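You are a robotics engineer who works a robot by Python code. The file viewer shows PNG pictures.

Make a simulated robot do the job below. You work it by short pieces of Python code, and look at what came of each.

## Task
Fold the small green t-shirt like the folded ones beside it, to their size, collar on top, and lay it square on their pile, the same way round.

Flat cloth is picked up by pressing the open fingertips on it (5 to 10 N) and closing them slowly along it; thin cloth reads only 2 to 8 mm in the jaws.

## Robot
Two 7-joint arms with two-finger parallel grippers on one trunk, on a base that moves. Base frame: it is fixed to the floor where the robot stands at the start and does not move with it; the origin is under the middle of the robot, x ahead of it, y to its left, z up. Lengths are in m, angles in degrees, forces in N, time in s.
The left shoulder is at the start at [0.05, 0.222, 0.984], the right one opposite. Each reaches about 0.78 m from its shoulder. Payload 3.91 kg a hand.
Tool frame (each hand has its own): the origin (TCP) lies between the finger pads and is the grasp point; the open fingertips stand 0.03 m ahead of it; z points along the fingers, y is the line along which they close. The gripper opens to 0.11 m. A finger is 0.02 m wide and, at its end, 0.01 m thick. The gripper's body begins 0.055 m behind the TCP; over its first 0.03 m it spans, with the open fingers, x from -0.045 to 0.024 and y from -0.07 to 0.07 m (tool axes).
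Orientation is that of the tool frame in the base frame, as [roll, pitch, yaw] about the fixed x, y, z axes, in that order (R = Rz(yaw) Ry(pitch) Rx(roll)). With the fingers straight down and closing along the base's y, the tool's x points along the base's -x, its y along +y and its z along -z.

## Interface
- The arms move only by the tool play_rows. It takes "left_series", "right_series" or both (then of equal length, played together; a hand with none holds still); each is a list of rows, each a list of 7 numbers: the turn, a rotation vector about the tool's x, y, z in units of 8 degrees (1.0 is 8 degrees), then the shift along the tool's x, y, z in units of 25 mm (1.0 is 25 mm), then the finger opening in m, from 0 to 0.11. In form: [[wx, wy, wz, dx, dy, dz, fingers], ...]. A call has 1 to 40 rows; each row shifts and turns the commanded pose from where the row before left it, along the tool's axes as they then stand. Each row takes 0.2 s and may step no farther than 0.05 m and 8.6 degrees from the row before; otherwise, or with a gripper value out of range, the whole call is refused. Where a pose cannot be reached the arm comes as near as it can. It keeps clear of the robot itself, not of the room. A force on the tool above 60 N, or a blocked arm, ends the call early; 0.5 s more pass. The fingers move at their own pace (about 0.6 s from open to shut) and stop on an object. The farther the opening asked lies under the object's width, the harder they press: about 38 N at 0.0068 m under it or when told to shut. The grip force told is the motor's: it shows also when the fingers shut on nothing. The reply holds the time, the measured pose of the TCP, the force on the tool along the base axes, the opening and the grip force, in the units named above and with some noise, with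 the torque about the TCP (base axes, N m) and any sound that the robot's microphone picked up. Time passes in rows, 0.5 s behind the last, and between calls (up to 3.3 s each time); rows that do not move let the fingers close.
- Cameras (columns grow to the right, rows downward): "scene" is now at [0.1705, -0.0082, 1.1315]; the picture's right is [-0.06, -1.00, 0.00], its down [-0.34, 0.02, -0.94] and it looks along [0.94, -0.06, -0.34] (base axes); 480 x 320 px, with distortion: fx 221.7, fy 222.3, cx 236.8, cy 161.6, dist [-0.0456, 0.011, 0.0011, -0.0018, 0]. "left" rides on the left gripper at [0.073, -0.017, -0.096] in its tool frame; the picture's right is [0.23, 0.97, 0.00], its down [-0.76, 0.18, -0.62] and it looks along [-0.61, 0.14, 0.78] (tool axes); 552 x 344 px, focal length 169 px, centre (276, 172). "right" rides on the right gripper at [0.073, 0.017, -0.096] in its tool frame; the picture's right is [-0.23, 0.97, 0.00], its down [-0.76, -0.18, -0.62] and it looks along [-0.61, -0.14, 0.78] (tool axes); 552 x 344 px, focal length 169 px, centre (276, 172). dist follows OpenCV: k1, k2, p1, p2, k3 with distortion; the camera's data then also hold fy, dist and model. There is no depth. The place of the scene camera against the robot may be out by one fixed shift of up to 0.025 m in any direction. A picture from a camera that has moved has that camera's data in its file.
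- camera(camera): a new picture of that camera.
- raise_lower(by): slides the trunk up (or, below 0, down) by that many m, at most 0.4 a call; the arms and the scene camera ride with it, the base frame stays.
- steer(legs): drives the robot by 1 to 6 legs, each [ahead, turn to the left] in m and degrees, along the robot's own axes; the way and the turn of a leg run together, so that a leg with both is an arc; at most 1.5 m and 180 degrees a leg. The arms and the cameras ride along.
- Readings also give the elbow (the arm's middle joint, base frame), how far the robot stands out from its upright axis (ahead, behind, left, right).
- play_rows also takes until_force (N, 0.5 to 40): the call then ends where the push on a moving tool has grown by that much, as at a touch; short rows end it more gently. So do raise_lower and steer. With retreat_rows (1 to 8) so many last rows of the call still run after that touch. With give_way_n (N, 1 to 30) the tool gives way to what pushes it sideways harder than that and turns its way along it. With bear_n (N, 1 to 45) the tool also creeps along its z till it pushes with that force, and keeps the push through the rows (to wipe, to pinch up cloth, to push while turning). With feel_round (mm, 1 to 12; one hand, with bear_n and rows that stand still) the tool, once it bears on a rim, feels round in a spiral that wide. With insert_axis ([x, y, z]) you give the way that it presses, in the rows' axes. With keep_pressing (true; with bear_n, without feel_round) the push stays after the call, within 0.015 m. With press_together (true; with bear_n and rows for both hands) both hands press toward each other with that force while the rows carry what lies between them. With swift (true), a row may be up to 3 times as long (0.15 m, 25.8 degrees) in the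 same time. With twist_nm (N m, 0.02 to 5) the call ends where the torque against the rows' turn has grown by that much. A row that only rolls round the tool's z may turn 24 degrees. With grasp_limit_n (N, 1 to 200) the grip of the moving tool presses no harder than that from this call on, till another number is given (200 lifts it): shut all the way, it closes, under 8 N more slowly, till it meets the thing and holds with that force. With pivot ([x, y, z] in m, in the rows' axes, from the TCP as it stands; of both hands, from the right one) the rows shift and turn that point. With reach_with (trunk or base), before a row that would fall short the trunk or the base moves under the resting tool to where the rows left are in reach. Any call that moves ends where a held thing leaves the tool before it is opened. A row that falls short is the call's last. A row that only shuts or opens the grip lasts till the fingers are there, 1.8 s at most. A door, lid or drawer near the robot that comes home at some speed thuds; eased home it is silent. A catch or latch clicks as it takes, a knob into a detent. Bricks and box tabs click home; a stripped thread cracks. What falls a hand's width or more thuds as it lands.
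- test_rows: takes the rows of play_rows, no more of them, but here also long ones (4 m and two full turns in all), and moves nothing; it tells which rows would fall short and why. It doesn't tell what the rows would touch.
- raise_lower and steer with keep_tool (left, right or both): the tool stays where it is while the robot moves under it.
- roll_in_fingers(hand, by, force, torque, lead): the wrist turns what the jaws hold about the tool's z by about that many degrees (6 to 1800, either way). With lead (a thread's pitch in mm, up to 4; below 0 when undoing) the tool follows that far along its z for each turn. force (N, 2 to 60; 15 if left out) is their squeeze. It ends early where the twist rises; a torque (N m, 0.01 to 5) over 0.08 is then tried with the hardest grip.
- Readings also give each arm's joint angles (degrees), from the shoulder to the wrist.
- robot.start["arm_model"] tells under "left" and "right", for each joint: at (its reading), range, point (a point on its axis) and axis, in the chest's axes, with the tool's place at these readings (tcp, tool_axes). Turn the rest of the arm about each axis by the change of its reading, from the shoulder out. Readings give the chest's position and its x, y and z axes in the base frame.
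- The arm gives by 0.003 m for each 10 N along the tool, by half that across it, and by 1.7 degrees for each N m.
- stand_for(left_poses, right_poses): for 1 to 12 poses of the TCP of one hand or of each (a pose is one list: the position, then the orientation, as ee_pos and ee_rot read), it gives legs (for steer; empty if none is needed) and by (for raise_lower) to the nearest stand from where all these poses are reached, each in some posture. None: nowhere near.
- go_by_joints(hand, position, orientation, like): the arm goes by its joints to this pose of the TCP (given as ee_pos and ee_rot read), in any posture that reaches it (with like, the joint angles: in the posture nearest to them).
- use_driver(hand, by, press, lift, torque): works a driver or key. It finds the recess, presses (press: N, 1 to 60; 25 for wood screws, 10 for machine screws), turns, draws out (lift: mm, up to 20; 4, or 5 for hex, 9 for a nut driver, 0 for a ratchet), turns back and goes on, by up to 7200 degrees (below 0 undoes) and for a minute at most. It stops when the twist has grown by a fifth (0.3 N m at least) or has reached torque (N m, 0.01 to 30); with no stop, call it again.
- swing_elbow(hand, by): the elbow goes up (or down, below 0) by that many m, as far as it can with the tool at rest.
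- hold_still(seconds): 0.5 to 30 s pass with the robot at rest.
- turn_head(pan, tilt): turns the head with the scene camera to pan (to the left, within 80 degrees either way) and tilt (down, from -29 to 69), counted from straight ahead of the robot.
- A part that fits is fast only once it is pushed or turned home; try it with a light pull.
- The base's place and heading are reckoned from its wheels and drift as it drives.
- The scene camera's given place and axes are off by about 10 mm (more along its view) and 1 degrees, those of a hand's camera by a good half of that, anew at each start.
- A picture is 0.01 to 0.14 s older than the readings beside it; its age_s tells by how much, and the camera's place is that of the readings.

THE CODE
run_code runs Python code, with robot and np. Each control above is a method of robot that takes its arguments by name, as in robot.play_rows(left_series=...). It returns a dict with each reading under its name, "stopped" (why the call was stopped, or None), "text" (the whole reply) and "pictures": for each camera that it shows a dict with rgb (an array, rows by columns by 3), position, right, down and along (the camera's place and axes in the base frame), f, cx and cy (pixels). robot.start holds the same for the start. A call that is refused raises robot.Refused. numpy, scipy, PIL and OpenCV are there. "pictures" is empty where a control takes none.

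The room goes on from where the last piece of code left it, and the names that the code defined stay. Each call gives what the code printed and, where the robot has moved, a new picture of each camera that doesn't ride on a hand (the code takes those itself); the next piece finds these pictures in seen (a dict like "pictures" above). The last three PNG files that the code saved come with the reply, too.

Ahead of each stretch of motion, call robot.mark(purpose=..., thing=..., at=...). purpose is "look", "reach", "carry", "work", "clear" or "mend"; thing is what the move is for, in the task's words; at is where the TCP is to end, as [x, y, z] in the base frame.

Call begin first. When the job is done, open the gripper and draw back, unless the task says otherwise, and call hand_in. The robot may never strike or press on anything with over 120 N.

Request:
begin()

```text
The code runs in /workdir/runs/start0.
clock: 0.0
left_ee_pos: [0.3897, 0.2006, 1.1429]
left_ee_rot: [-180.0, 0.0, -180.0]
left_contact_force: [0.0, 0.0, 0.0]
left_torque: [0.0, 0.0, 0.0]
left_finger_gap: 0.1102
left_gripper_force: 0.0
left_joint angles: [160.5, 25.8, -133.9, 75.6, 146.9, -105.9, 32.8]
left_elbow: [0.155, 0.339, 1.238]
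right_ee_pos: [0.3884, -0.1096, 1.178]
right_ee_rot: [179.9, 0.0, -180.0]
right_contact_force: [0.0, 0.0, 0.0]
right_torque: [0.0, 0.0, 0.0]
right_finger_gap: 0.1102
right_gripper_force: 0.0
right_joint angles: [160.3, 8.8, -135.9, 61.5, -20.8, 108.5, -145.8]
right_elbow: [0.163, -0.254, 1.258]
trunk travel left (down, up): [-0.226, 0.256]
robot x, y, heading: [-0.0055, -0.0003, -0.1]
stands out: [0.44, 0.29, 0.41, 0.33]
chest position: [0.0, -0.0, 0.9843]
chest axes: [[1.0, 0.0, 0.0], [0.0, 1.0, 0.0], [0.0, 0.0, 1.0]]
head pan, tilt: [-3.6, 20.1]
at 0 s; pictures: scene
```

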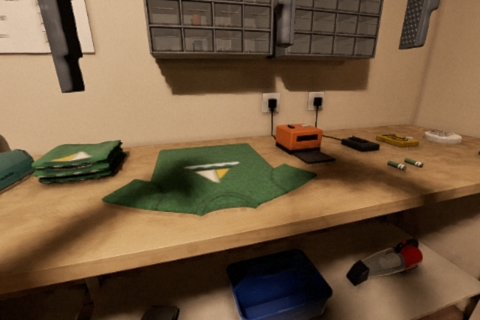

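```python
import cv2, json
from PIL import Image
print(robot.start.keys())
for k,v in robot.start.items():
    if k not in('pictures','text'): print(k, v)
P={}
for c in ['scene','left','right']:
    r=robot.camera(camera=c)
    p=r['pictures'][c]; P[c]=p
    print(c,{k:v for k,v in p.items() if k!='rgb'})
    im=Image.fromarray(p['rgb']); im=im.resize((im.width*3,im.height*3),Image.LANCZOS); im.save(f'{c}0.png')
```

```text
dict_keys(['stopped', 'text', 'clock', 'left_ee_pos', 'left_ee_rot', 'left_contact_force', 'left_torque', 'left_finger_gap', 'left_gripper_force', 'left_joint angles', 'left_elbow', 'right_ee_pos', 'right_ee_rot', 'right_contact_force', 'right_torque', 'right_finger_gap', 'right_gripper_force', 'right_joint angles', 'right_elbow', 'trunk travel left (down, up)', 'robot x, y, heading', 'stands out', 'chest position', 'chest axes', 'head pan, tilt', 'pictures', 'arm_model'])
stopped None
clock 0.0
left_ee_pos [0.3897, 0.2006, 1.1429]
left_ee_rot [-180.0, 0.0, -180.0]
left_contact_force [0.0, 0.0, 0.0]
left_torque [0.0, 0.0, 0.0]
left_finger_gap 0.1102
left_gripper_force 0.0
left_joint angles [160.5, 25.8, -133.9, 75.6, 146.9, -105.9, 32.8]
left_elbow [0.155, 0.339, 1.238]
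right_ee_pos [0.3884, -0.1096, 1.178]
right_ee_rot [179.9, 0.0, -180.0]
right_contact_force [0.0, 0.0, 0.0]
right_torque [0.0, 0.0, 0.0]
right_finger_gap 0.1102
right_gripper_force 0.0
right_joint angles [160.3, 8.8, -135.9, 61.5, -20.8, 108.5, -145.8]
right_elbow [0.163, -0.254, 1.258]
trunk travel left (down, up) [-0.226, 0.256]
robot x, y, heading [-0.0055, -0.0003, -0.1]
stands out [0.44, 0.29, 0.41, 0.33]
chest position [0.0, -0.0, 0.9843]
chest axes [[1.0, 0.0, 0.0], [0.0, 1.0, 0.0], [0.0, 0.0, 1.0]]
head pan, tilt [-3.6, 20.1]
arm_model {'left': {'at': [160.48, 25.81, -133.86, 75.6, 146.92, -105.88, 32.78], 'range': [[-66.0, 170.0], [-23.0, 147.0], [-147.0, 147.0], [2.0, 144.0], [-164.0, 164.0], [-115.0, 115.0], [-172.0, 172.0]], 'point': [[0.05, 0.1578, 0.0], [0.05, 0.2222, 0.0], [0.0769, 0.2611, 0.0758], [0.1547, 0.3388, 0.2538], [0.2313, 0.3026, 0.2951], [0.3897, 0.2006, 0.3486], [0.3897, 0.2006, 0.2936]], 'axis': [[0.0, -1.0, 0.0], [-0.9425, 0.0, 0.3342], [-0.3008, -0.4354, -0.8485], [0.5787, 0.6238, -0.5253], [-0.809, 0.5203, -0.2734], [-0.541, -0.841, 0.0004], [0.0005, 0.0001, 1.0]], 'slides': [False, False, False, False, False, False, False], 'tcp': [0.3896, 0.2006, 0.1586], 'tool_axes': [[-1.0, -0.0005, 0.0005], [-0.0005, 1.0, -0.0001], [-0.0005, -0.0001, -1.0]]}, 'right': {'at': [160.34, 8.76, -135.93, 61.52, -20.78, 108.52, -145.83], 'range': [[-66.0, 170.0], [-23.0, 147.0], [-147.0, 147.0], [2.0, 144.0], [-164.0, 164.0], [-115.0, 115.0], [-172.0, 172.0]], 'point': [[0.05, -0.1578, 0.0], [0.05, -0.2222, 0.0], [0.0797, -0.2358, 0.0831], [0.1632, -0.2538, 0.2741], [0.2346, -0.214, 0.3213], [0.3882, -0.1099, 0.3837], [0.3883, -0.1098, 0.3287]], 'axis': [[0.0, -1.0, 0.0], [0.9417, 0.0, -0.3365], [0.3326, -0.1522, 0.9307], [-0.6182, 0.7101, 0.337], [0.7846, 0.5317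, 0.319], [-0.5612, 0.8277, 0.0009], [0.0006, 0.0015, -1.0]], 'slides': [False, False, False, False, False, False, False], 'tcp': [0.3883, -0.1096, 0.1937], 'tool_axes': [[-1.0, 0.0006, -0.0006], [0.0006, 1.0, 0.0015], [0.0006, 0.0015, -1.0]]}}
scene {'position': array([ 0.1705, -0.0082,  1.1315]), 'right': array([-0.0622, -0.9981,  0.    ]), 'down': array([-0.3429,  0.0214, -0.9391]), 'along': array([ 0.9373, -0.0584, -0.3436]), 'f': 221.7, 'cx': 236.8, 'cy': 161.6, 'fy': 222.3, 'dist': array([-0.0456,  0.011 ,  0.0011, -0.0018,  0.    ]), 'model': 'radial', 'age_s': 0.051}
left {'position': array([0.3168, 0.1839, 1.2394]), 'right': array([-2.279e-01,  9.737e-01,  7.000e-04]), 'down': array([0.7623, 0.1781, 0.6222]), 'along': array([ 0.6056,  0.1423, -0.7829]), 'f': 169.1, 'cx': 276.0, 'cy': 172.0, 'age_s': 0.033}
right {'position': array([ 0.316 , -0.0918,  1.2737]), 'right': array([0.2275, 0.9738, 0.0019]), 'down': array([ 0.7617, -0.1792,  0.6227]), 'along': array([ 0.6067, -0.1403, -0.7825]), 'f': 169.1, 'cx': 276.0, 'cy': 172.0, 'age_s': 0.031}
at 0 s; pictures: scene0.png, left0.png, right0.png
```

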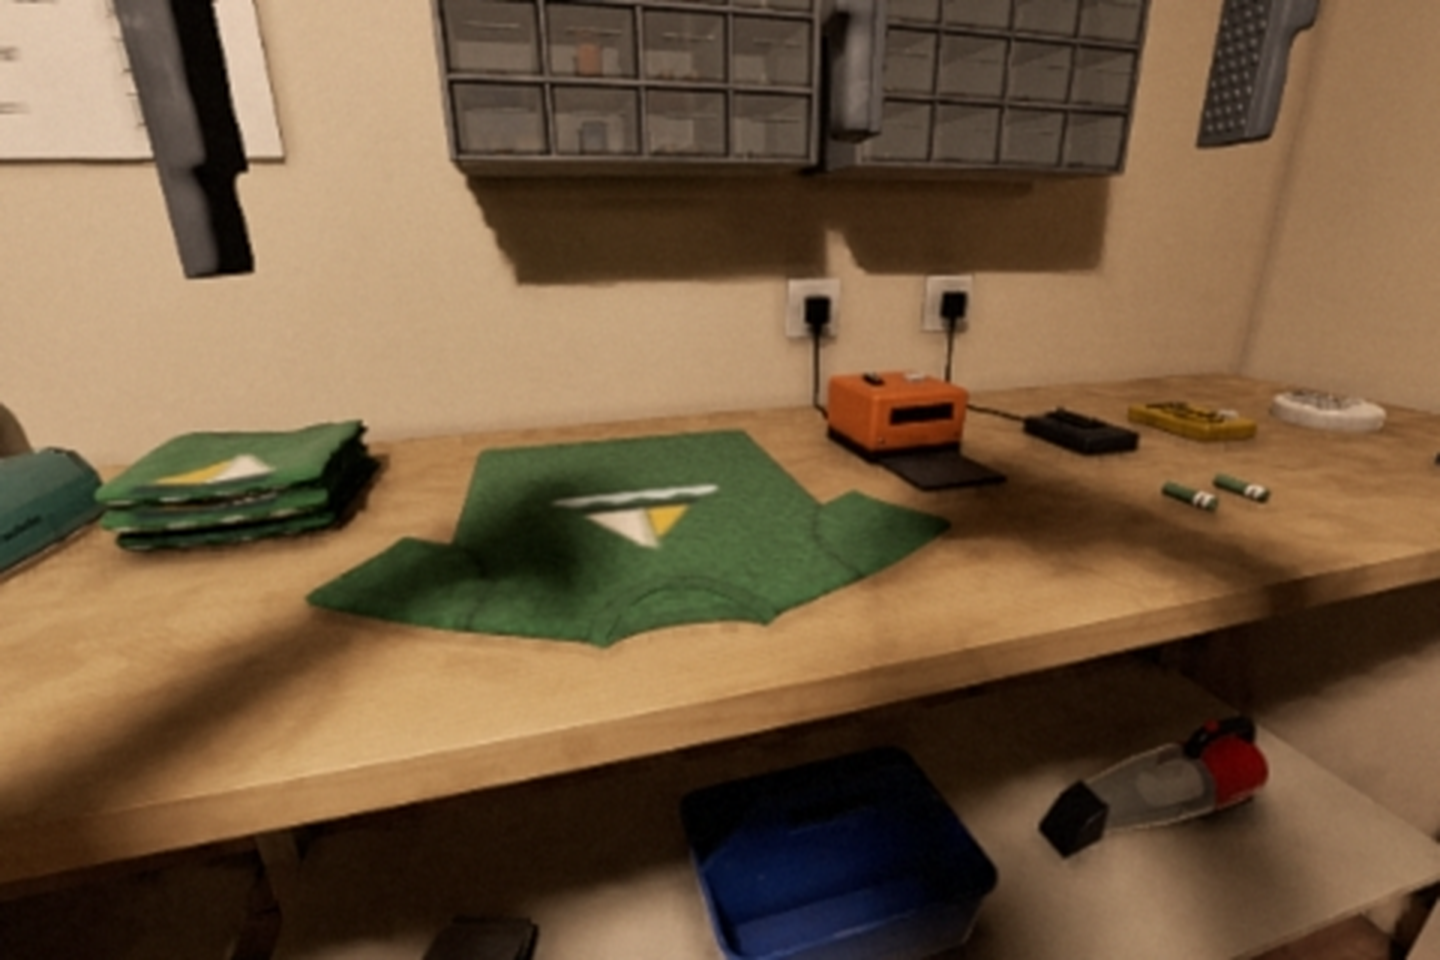

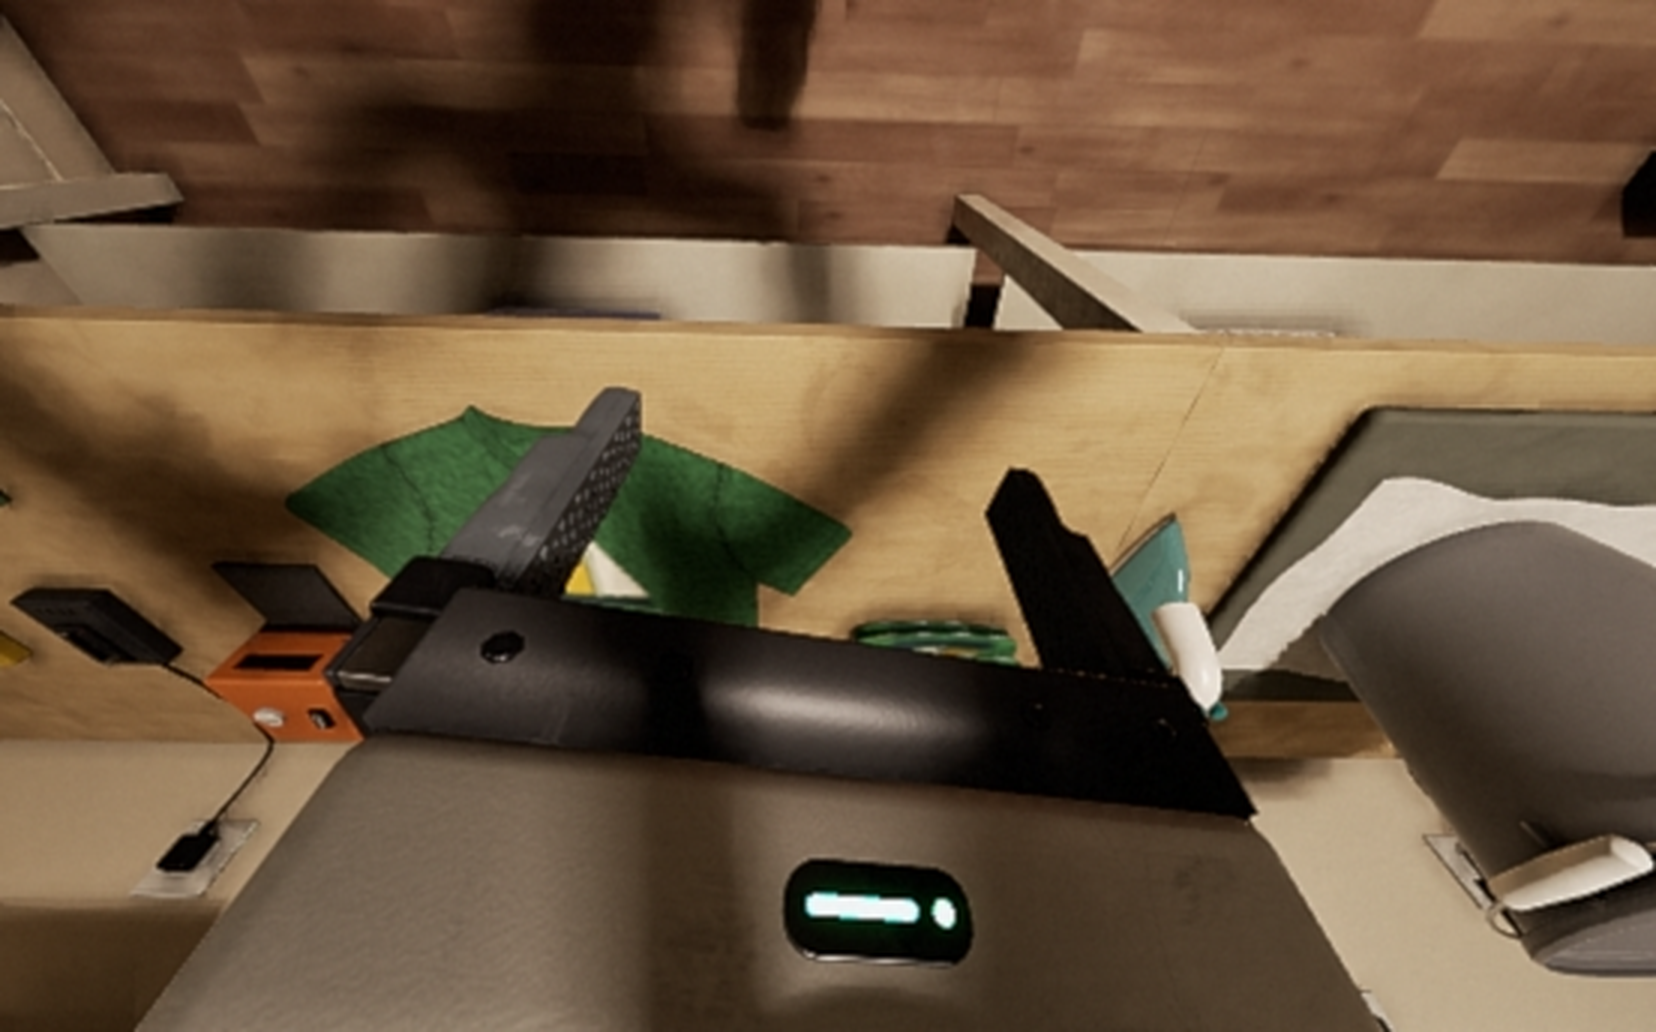

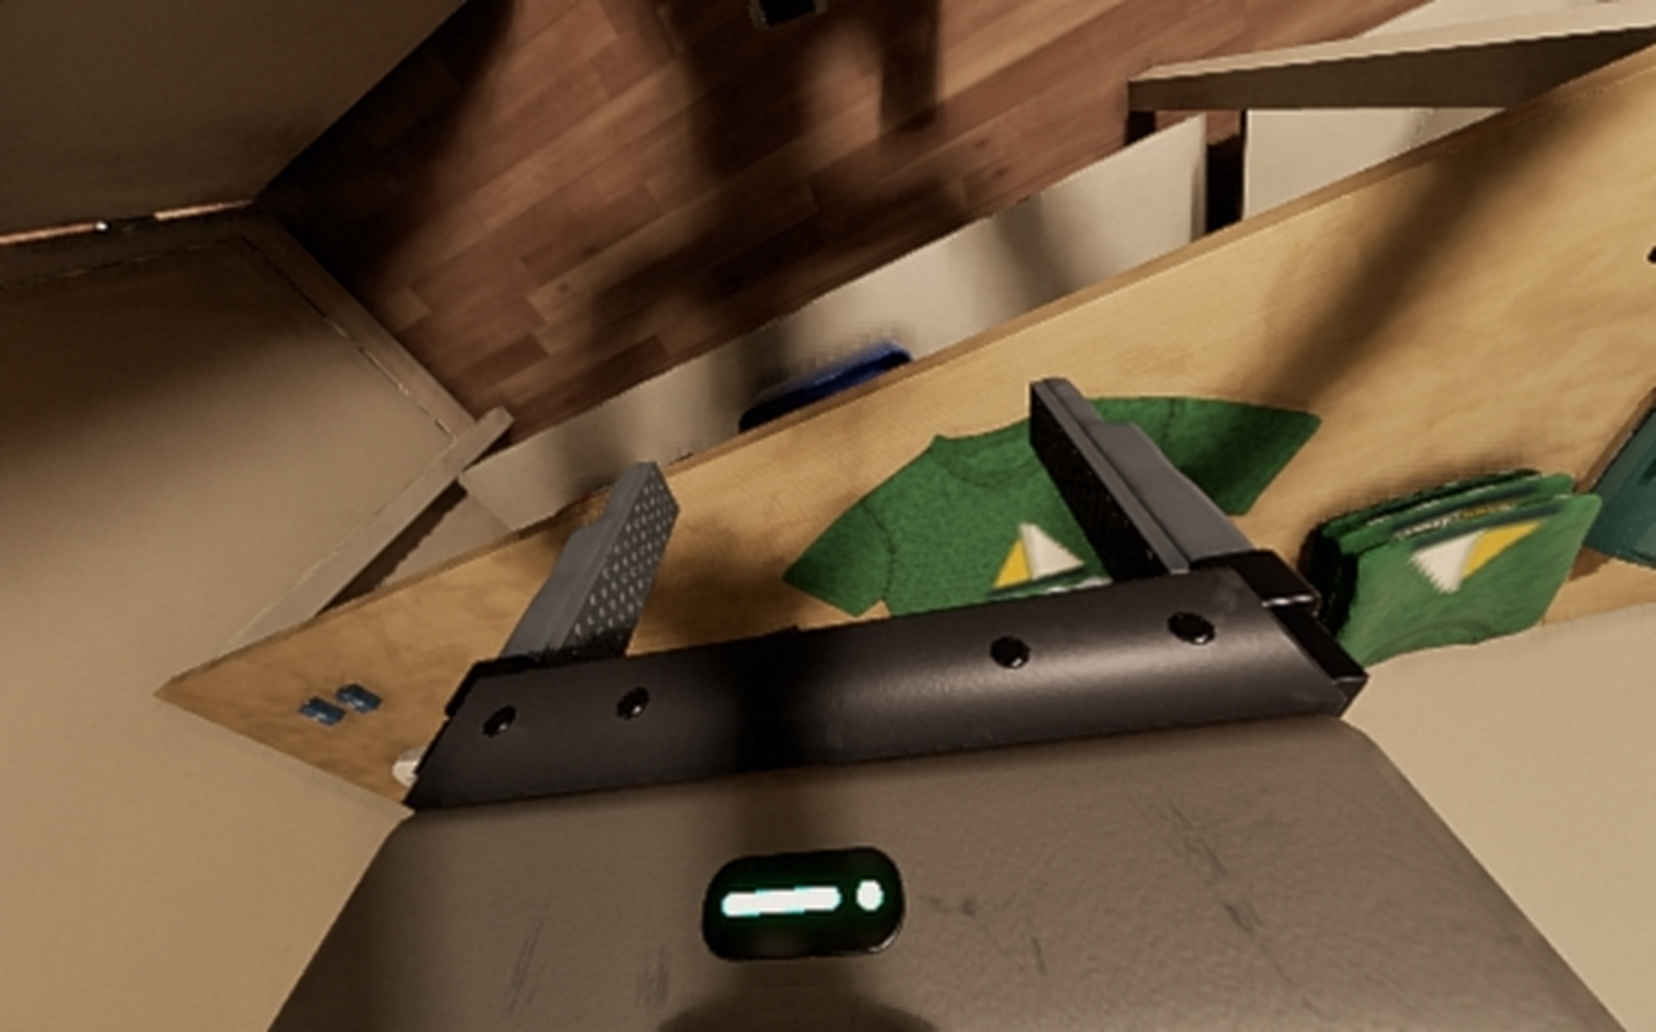

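```python
def ray(p,u,v):
    fx=p['f']; fy=p.get('fy',fx)
    if 'dist' in p and p['dist'] is not None:
        K=np.array([[fx,0,p['cx']],[0,fy,p['cy']],[0,0,1]])
        x,y=cv2.undistortPoints(np.array([[[u,v]]],float),K,np.array(p['dist'],float))[0,0]
    else: x=(u-p['cx'])/fx; y=(v-p['cy'])/fy
    d=x*np.array(p['right'])+y*np.array(p['down'])+np.array(p['along'])
    return np.array(p['position'],float),d/np.linalg.norm(d)
def proj(p,X):
    X=np.atleast_2d(X)-np.array(p['position'])
    c=np.stack([X@np.array(p['right']),X@np.array(p['down']),X@np.array(p['along'])],1)
    x=c[:,0]/c[:,2]; y=c[:,1]/c[:,2]
    if 'dist' in p and p['dist'] is not None:
        k1,k2,p1,p2,k3=p['dist']; r2=x*x+y*y; f=1+k1*r2+k2*r2**2+k3*r2**3
        x,y=x*f+2*p1*x*y+p2*(r2+2*x*x), y*f+p1*(r2+2*y*y)+2*p2*x*y
    return np.stack([p['f']*x+p['cx'],p.get('fy',p['f'])*y+p['cy']],1),c[:,2]
def tri(rs):
    A=np.zeros((3,3));b=np.zeros(3)
    for o,d in rs:
        M=np.eye(3)-np.outer(d,d);A+=M;b+=M@o
    X=np.linalg.solve(A,b)
    return X,[round(float(np.linalg.norm(np.cross(X-o,d))),4) for o,d in rs]
def onz(p,u,v,z):
    o,d=ray(p,u,v); return o+d*(z-o[2])/d[2]
def s3(q,s=3): return ((q[0]+.5)/s-.5,(q[1]+.5)/s-.5)
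pts={'Ltip':{'scene':(307,599),'left':(851,533),'right':(1321,417)},
'Llow':{'scene':(405,537),'left':(794,595),'right':(1246,515)},
'Lpit':{'scene':(452,543),'left':(758,583)},
'Rcol':{'scene':(770,625),'left':(471,405),'right':(936,435)},
'Rtip':{'scene':(951,523),'left':(286,501),'right':(783,577)},
'Rlow':{'scene':(853,490),'right':(858,616)},
'Rpit':{'scene':(822,503),'right':(885,600)},
'apex':{'scene':(657,548),'left':(594,541),'right':(1029,522)},
'pileNL':{'scene':(97,495),'right':(1600,495)},
'pileapex':{'scene':(247,455),'right':(1452,594)},
}
for k,v in pts.items():
    X,e=tri([ray(P[c],*s3(q)) for c,q in v.items()]); 
    s=''
    if 'left' in v and 'right' in v: s=tri([ray(P[c],*s3(v[c])) for c in('left','right')])
    print(k,X.round(4),e,s)
def crop(p,box,s,name):
    im=Image.fromarray(p['rgb']).crop(box); im=im.resize((im.width*s,im.height*s),Image.BICUBIC); im.save(name)
crop(P['scene'],(10,120,150,200),10,'a.png')
crop(P['right'],(420,140,552,240),10,'b.png')
```

```text
Ltip [0.6072 0.267  0.887 ] [0.0074, 0.0061, 0.0014] (array([0.61020842, 0.2737584 , 0.87959865]), [0.001, 0.001])
Llow [0.7011 0.2301 0.8909] [0.0091, 0.0093, 0.001] (array([0.70865419, 0.23817928, 0.87963363]), [0.0036, 0.0036])
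Lpit [0.7007 0.1914 0.883 ] [0.0102, 0.0102] 
Rcol [ 0.5523 -0.0559  0.8839] [0.0172, 0.012, 0.0058] (array([ 0.55638335, -0.04916396,  0.87249   ]), [0.001, 0.001])
Rtip [ 0.6816 -0.2308  0.8931] [0.0208, 0.0164, 0.0047] (array([ 0.6988753 , -0.23380081,  0.86986784]), [0.0016, 0.0016])
Rlow [ 0.7118 -0.1603  0.9292] [0.0072, 0.0072] 
Rpit [ 0.7023 -0.1306  0.9217] [0.0076, 0.0076] 
apex [0.6769 0.0254 0.8821] [0.0212, 0.015, 0.007] (array([0.68615247, 0.03532385, 0.8663331 ]), [0.0003, 0.0003])
pileNL [0.6915 0.4588 0.9443] [0.0003, 0.0003] 
pileapex [0.7955 0.3994 0.9449] [0.0011, 0.0011]
at 0 s; pictures: a.png, b.png
```

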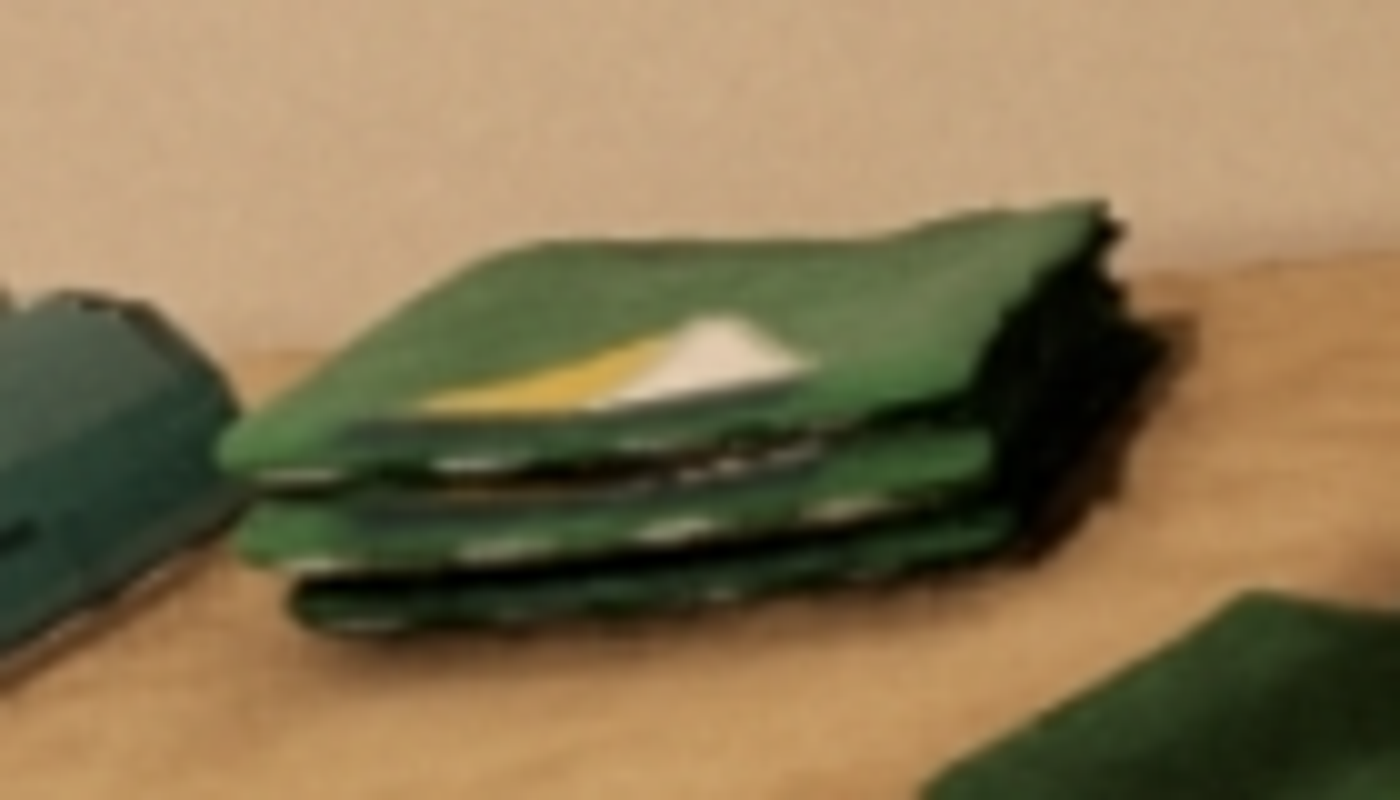

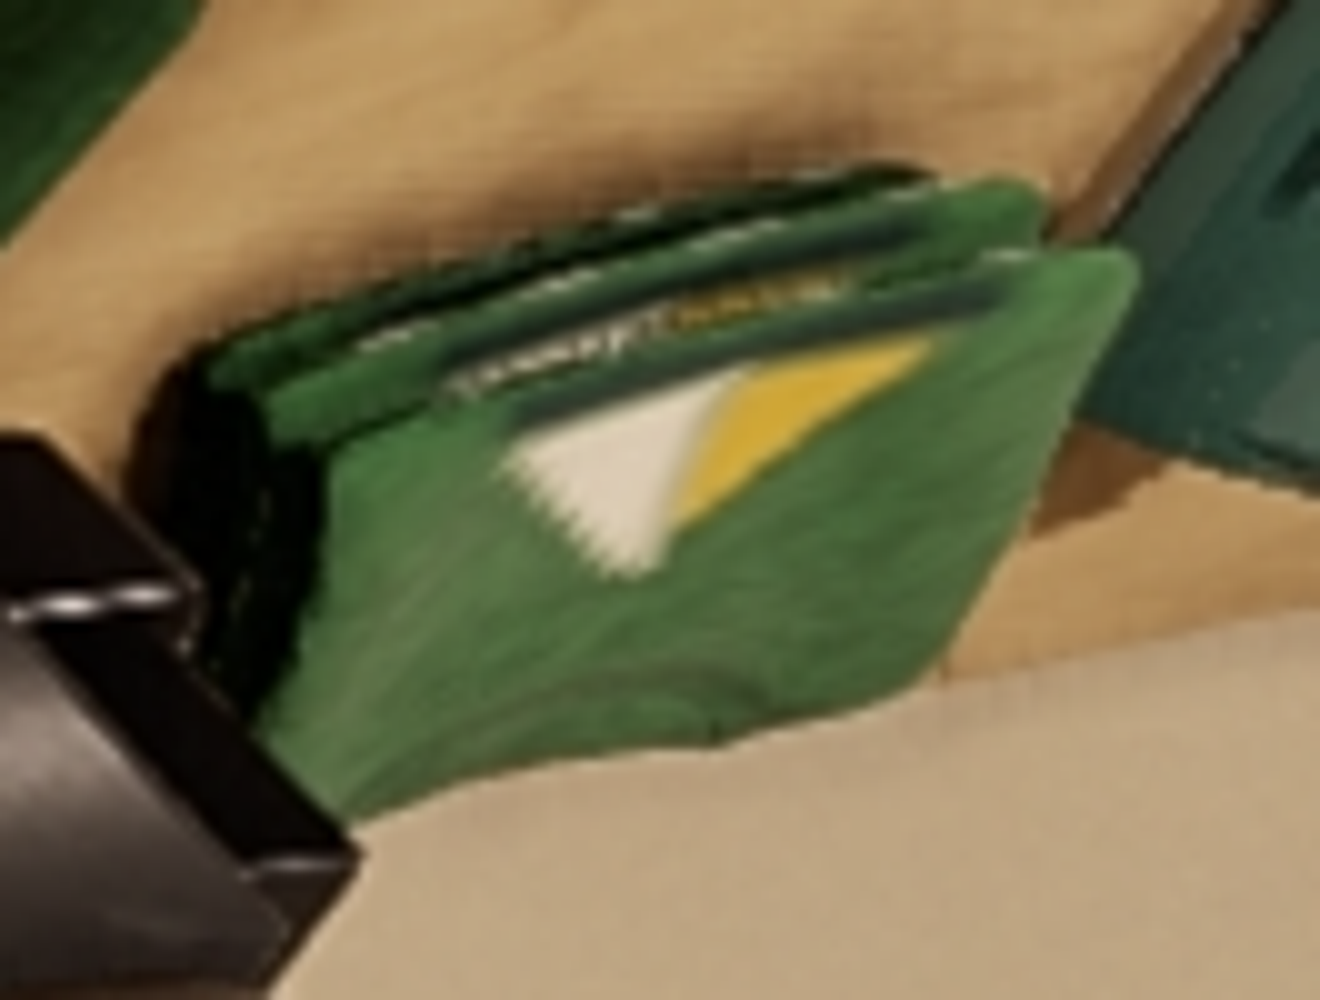

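```python
def snap(c,n=6):
    ps=[robot.camera(camera=c)['pictures'][c] for i in range(n)]
    p=dict(ps[-1]); p['rgb']=np.clip(np.mean([q['rgb'].astype(float) for q in ps],0),0,255).astype(np.uint8)
    for k in('position','right','down','along'): p[k]=np.mean([q[k] for q in ps],0)
    return p
P0={c:snap(c,8) for c in ['scene','left','right']}
def gridcrop(p,box,s,name,gamma=0.75,step=10):
    from PIL import ImageDraw
    a=(255*(p['rgb']/255.)**gamma).astype(np.uint8)
    im=Image.fromarray(a).crop(box); im=im.resize((im.width*s,im.height*s),Image.BICUBIC)
    d=ImageDraw.Draw(im)
    for u in range((box[0]//step+1)*step,box[2],step):
        x=(u-box[0]+.5)*s; d.line([(x,0),(x,8)],fill=(255,255,0)); d.text((x+2,8),str(u),fill=(255,255,0))
    for v in range((box[1]//step+1)*step,box[3],step):
        y=(v-box[1]+.5)*s; d.line([(0,y),(8,y)],fill=(255,255,0)); d.text((10,y-5),str(v),fill=(255,255,0))
    im.save(name)
gridcrop(P0['scene'],(90,120,340,230),7,'a.png')
gridcrop(P0['left'],(60,100,350,250),6,'b.png')
gridcrop(P0['right'],(250,110,552,240),6,'c.png')
```

```text
at 0 s; pictures: a.png, b.png, c.png
```

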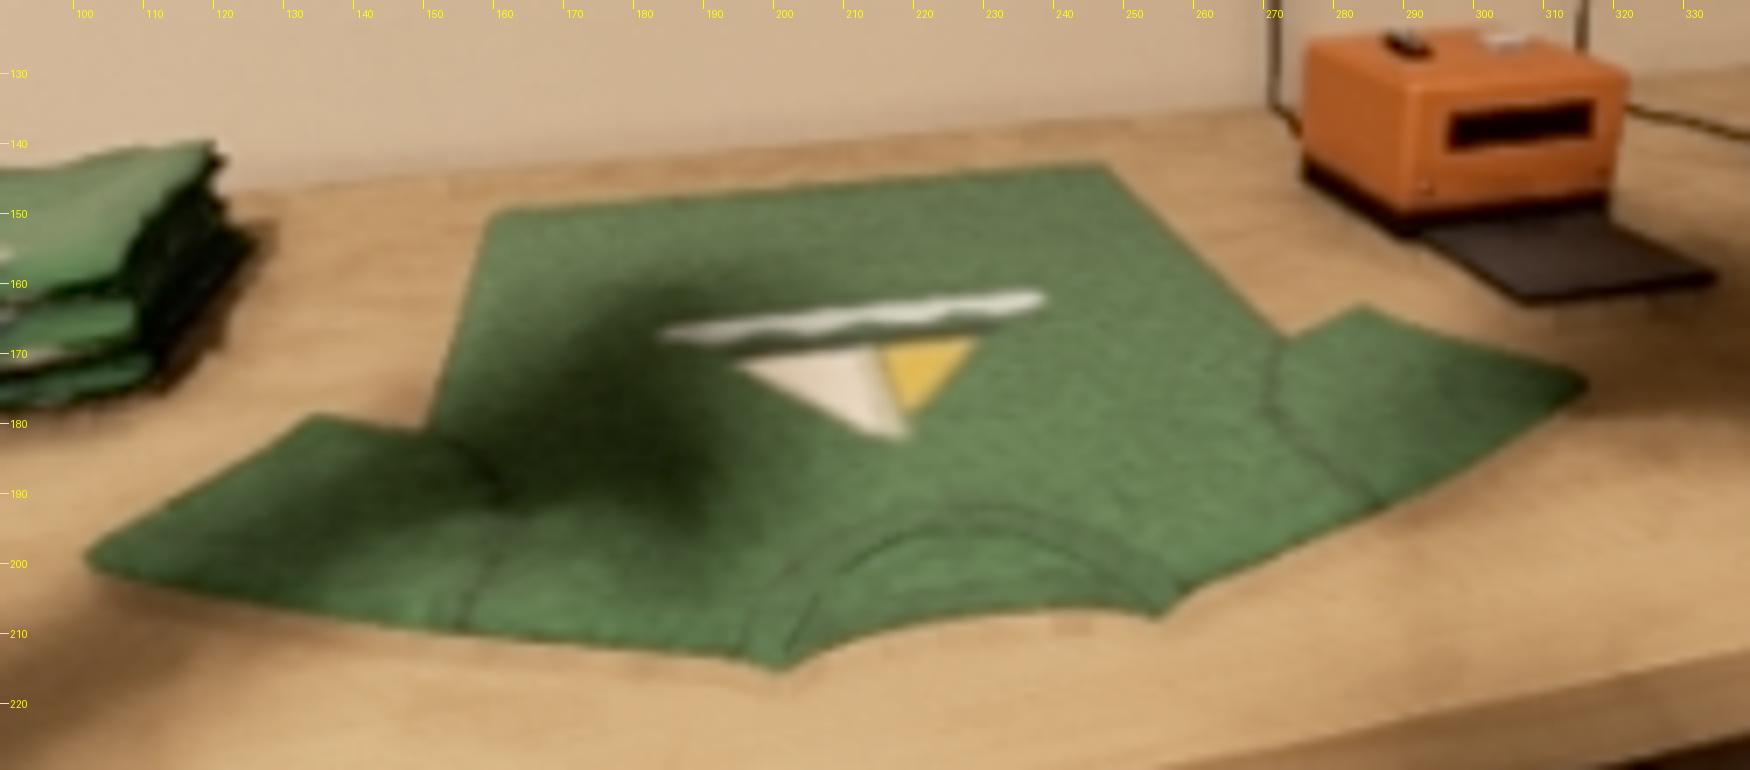

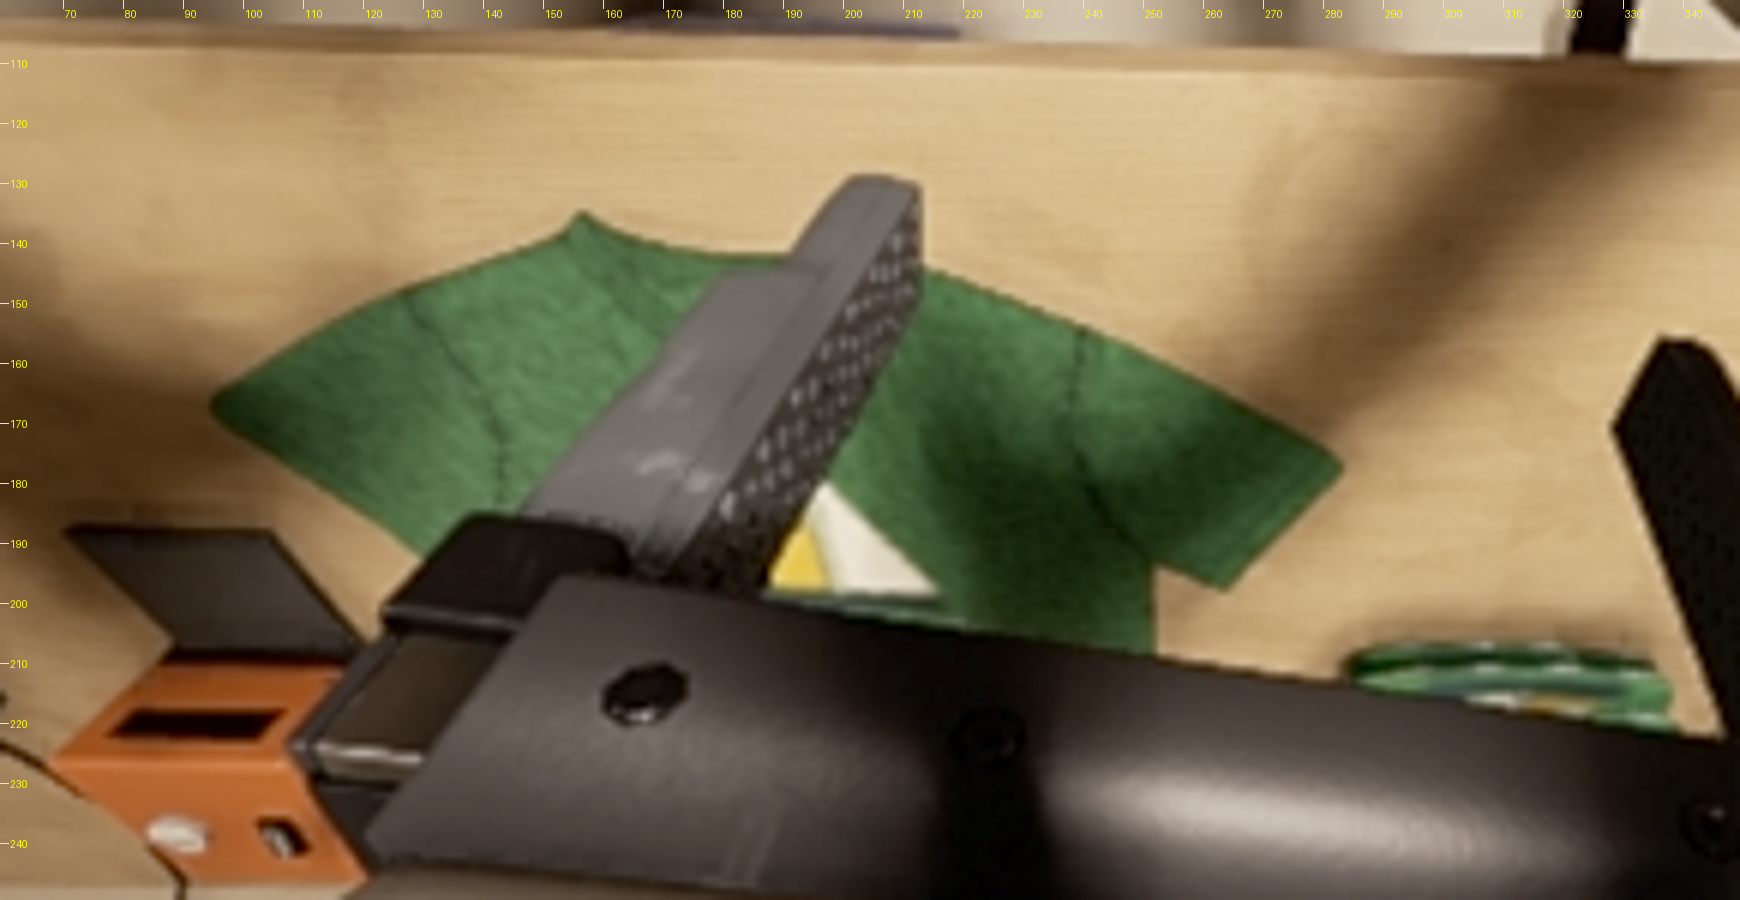

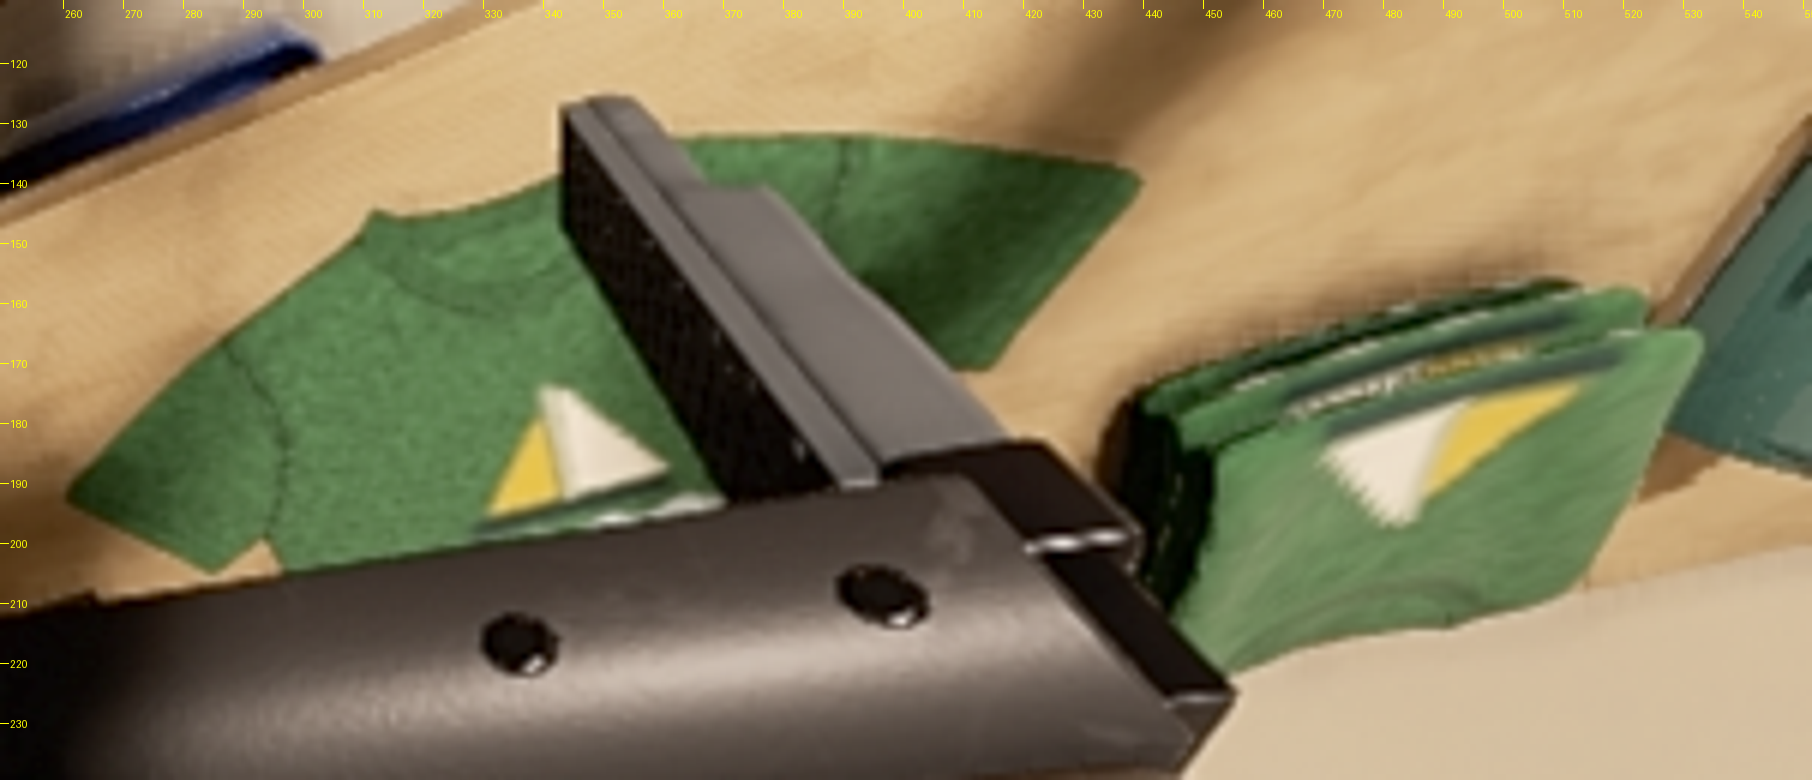

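```python
from scipy.optimize import least_squares
from scipy.spatial.transform import Rotation as Rot
def cc(box,s): return lambda x,y:(box[0]+(x+.5)/s-.5,box[1]+(y+.5)/s-.5)
S=cc((90,120),7);L=cc((60,100),6);R=cc((250,110),6)
obs={'Ltip':{'scene':S(82,560),'left':L(1345,466),'right':R(1143,179)},
'Llow':{'scene':S(315,413),'left':L(1226,591),'right':R(988,371)},
'Lpit':{'scene':S(425,430),'left':L(1154,565)},
'Rcol':{'scene':S(1160,619),'left':L(582,210),'right':R(374,209)},
'Rtip':{'scene':S(1592,383),'left':L(208,405),'right':R(65,496)},
'Rlow':{'scene':S(1362,302),'right':R(213,574)},
'Rpit':{'scene':S(1287,337),'right':R(266,538)},
'Lsh':{'scene':S(460,630),'left':L(1084,325),'right':R(847,134)},
'Rsh':{'scene':S(1388,505),'left':L(405,289),'right':R(220,342)},
'wcorner':{'scene':S(730,366),'left':L(940,594),'right':R(672,467)},
'ycorner':{'scene':S(979,339),'right':R(488,518)},
'ywbase':{'scene':S(873,346),'left':L(835,590),'right':R(564,500)},
'hemL':{'scene':S(492,211)},'hemR':{'scene':S(1104,161)},'Lcol':{'scene':S(782,673)},
}
def corr(p,e):
    q=dict(p); M=np.stack([p['right'],p['down'],p['along']],1)
    M2=M@Rot.from_rotvec(e[3:6]).as_matrix()
    q['position']=np.array(p['position'])+M@e[:3]
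    q['right'],q['down'],q['along']=M2[:,0],M2[:,1],M2[:,2]
    return q
cams=['scene','left','right']; names=list(obs)
def res(x):
    E={c:x[6*i:6*i+6] for i,c in enumerate(cams)}; z=x[18]; XY=x[19:].reshape(-1,2)
    r=[]
    for c in cams:
        q=corr(P0[c],E[c])
        for n,xy in zip(names,XY):
            if c in obs[n]: r+=list((proj(q,[*xy,z])[0][0]-obs[n][c])/0.5)
        sp,sr=(0.016,np.radians(0.8)) if c=='scene' else (0.004,np.radians(0.5))
        r+=list(E[c][:3]/sp)+list(E[c][3:]/sr)
    return np.array(r)
x0=np.r_[np.zeros(18),0.875,np.array([onz(P0['scene'],*obs[n]['scene'],0.875)[:2] for n in names]).ravel()]
s=least_squares(res,x0); x=s.x
cov=np.linalg.inv(s.jac.T@s.jac)
print('cost',s.cost,'z',x[18],np.sqrt(cov[18,18]))
E={c:x[6*i:6*i+6] for i,c in enumerate(cams)}
for c in cams: print(c,E[c][:3].round(4),np.degrees(E[c][3:]).round(2))
K0={n:xy for n,xy in zip(names,x[19:].reshape(-1,2))}
for n in names: print(n,K0[n].round(4))
ZT=x[18]
def topview(p,z,xr=(0.4,1.1),yr=(-0.45,0.7),res_=0.001,name=None,gamma=0.8,marks=()):
    xs=np.arange(xr[1],xr[0],-res_); ys=np.arange(yr[1],yr[0],-res_)
    X,Y=np.meshgrid(xs,ys,indexing='ij')
    uv,dep=proj(p,np.stack([X.ravel(),Y.ravel(),np.full(X.size,z)],1))
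    uv[dep<=0.01]=-100
    m=uv.reshape(*X.shape,2).astype(np.float32)
    im=cv2.remap(p['rgb'],m[...,0],m[...,1],cv2.INTER_CUBIC)
    im=(255*(im/255.)**gamma).astype(np.uint8).copy()
    ov=im.copy()
    for gx in np.arange(np.ceil(xr[0]/.05)*.05,xr[1],.05):
        r=int(round((xr[1]-gx)/res_)); cv2.line(ov,(0,r),(im.shape[1],r),(255,255,255),1); cv2.putText(im,f'{gx:.2f}',(2,r-2),0,0.45,(255,255,0),1); cv2.putText(ov,f'{gx:.2f}',(2,r-2),0,0.45,(255,255,0),1)
    for gy in np.arange(np.ceil(yr[0]/.05)*.05,yr[1],.05):
        c=int(round((yr[1]-gy)/res_)); cv2.line(ov,(c,0),(c,im.shape[0]),(255,255,255),1); cv2.putText(im,f'{gy:.2f}',(c+2,12),0,0.4,(255,255,0),1); cv2.putText(ov,f'{gy:.2f}',(c+2,12),0,0.4,(255,255,0),1)
    im=cv2.addWeighted(im,0.75,ov,0.25,0)
    for mk in marks: cv2.circle(im,(int((yr[1]-mk[1])/res_),int((xr[1]-mk[0])/res_)),4,(255,0,0),1)
    if name: Image.fromarray(im).save(name)
    return im
topview(corr(P0['scene'],E['scene']),ZT,name='a.png',res_=0.0008)
topview(corr(P0['right'],E['right']),ZT,name='b.png',res_=0.0008)
topview(corr(P0['left'],E['left']),ZT,name='c.png',res_=0.0008);
```

```text
cost 10.458495084279397 z 0.872340317353241 0.009915401953417492
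scene [-0.0175  0.0135  0.0169] [-0.7   0.1   0.85]
left [-0.0002  0.0003 -0.0024] [-0.1  -0.07 -0.1 ]
right [-0.0005 -0.0001  0.0011] [-0.01 -0.26 -0.3 ]
Ltip [0.6159 0.2759]
Llow [0.7162 0.2387]
Lpit [0.703  0.1963]
Rcol [ 0.556  -0.0512]
Rtip [ 0.6995 -0.237 ]
Rlow [ 0.7847 -0.1705]
Rpit [ 0.7573 -0.1328]
Lsh [0.5653 0.1466]
Rsh [ 0.6131 -0.1322]
wcorner [0.7507 0.0904]
ycorner [ 0.7684 -0.0077]
ywbase [0.763  0.0347]
hemL [0.9652 0.2375]
hemR [ 1.0208 -0.0877]
Lcol [0.538  0.0538]
at 0 s; pictures: a.png, b.png, c.png
```

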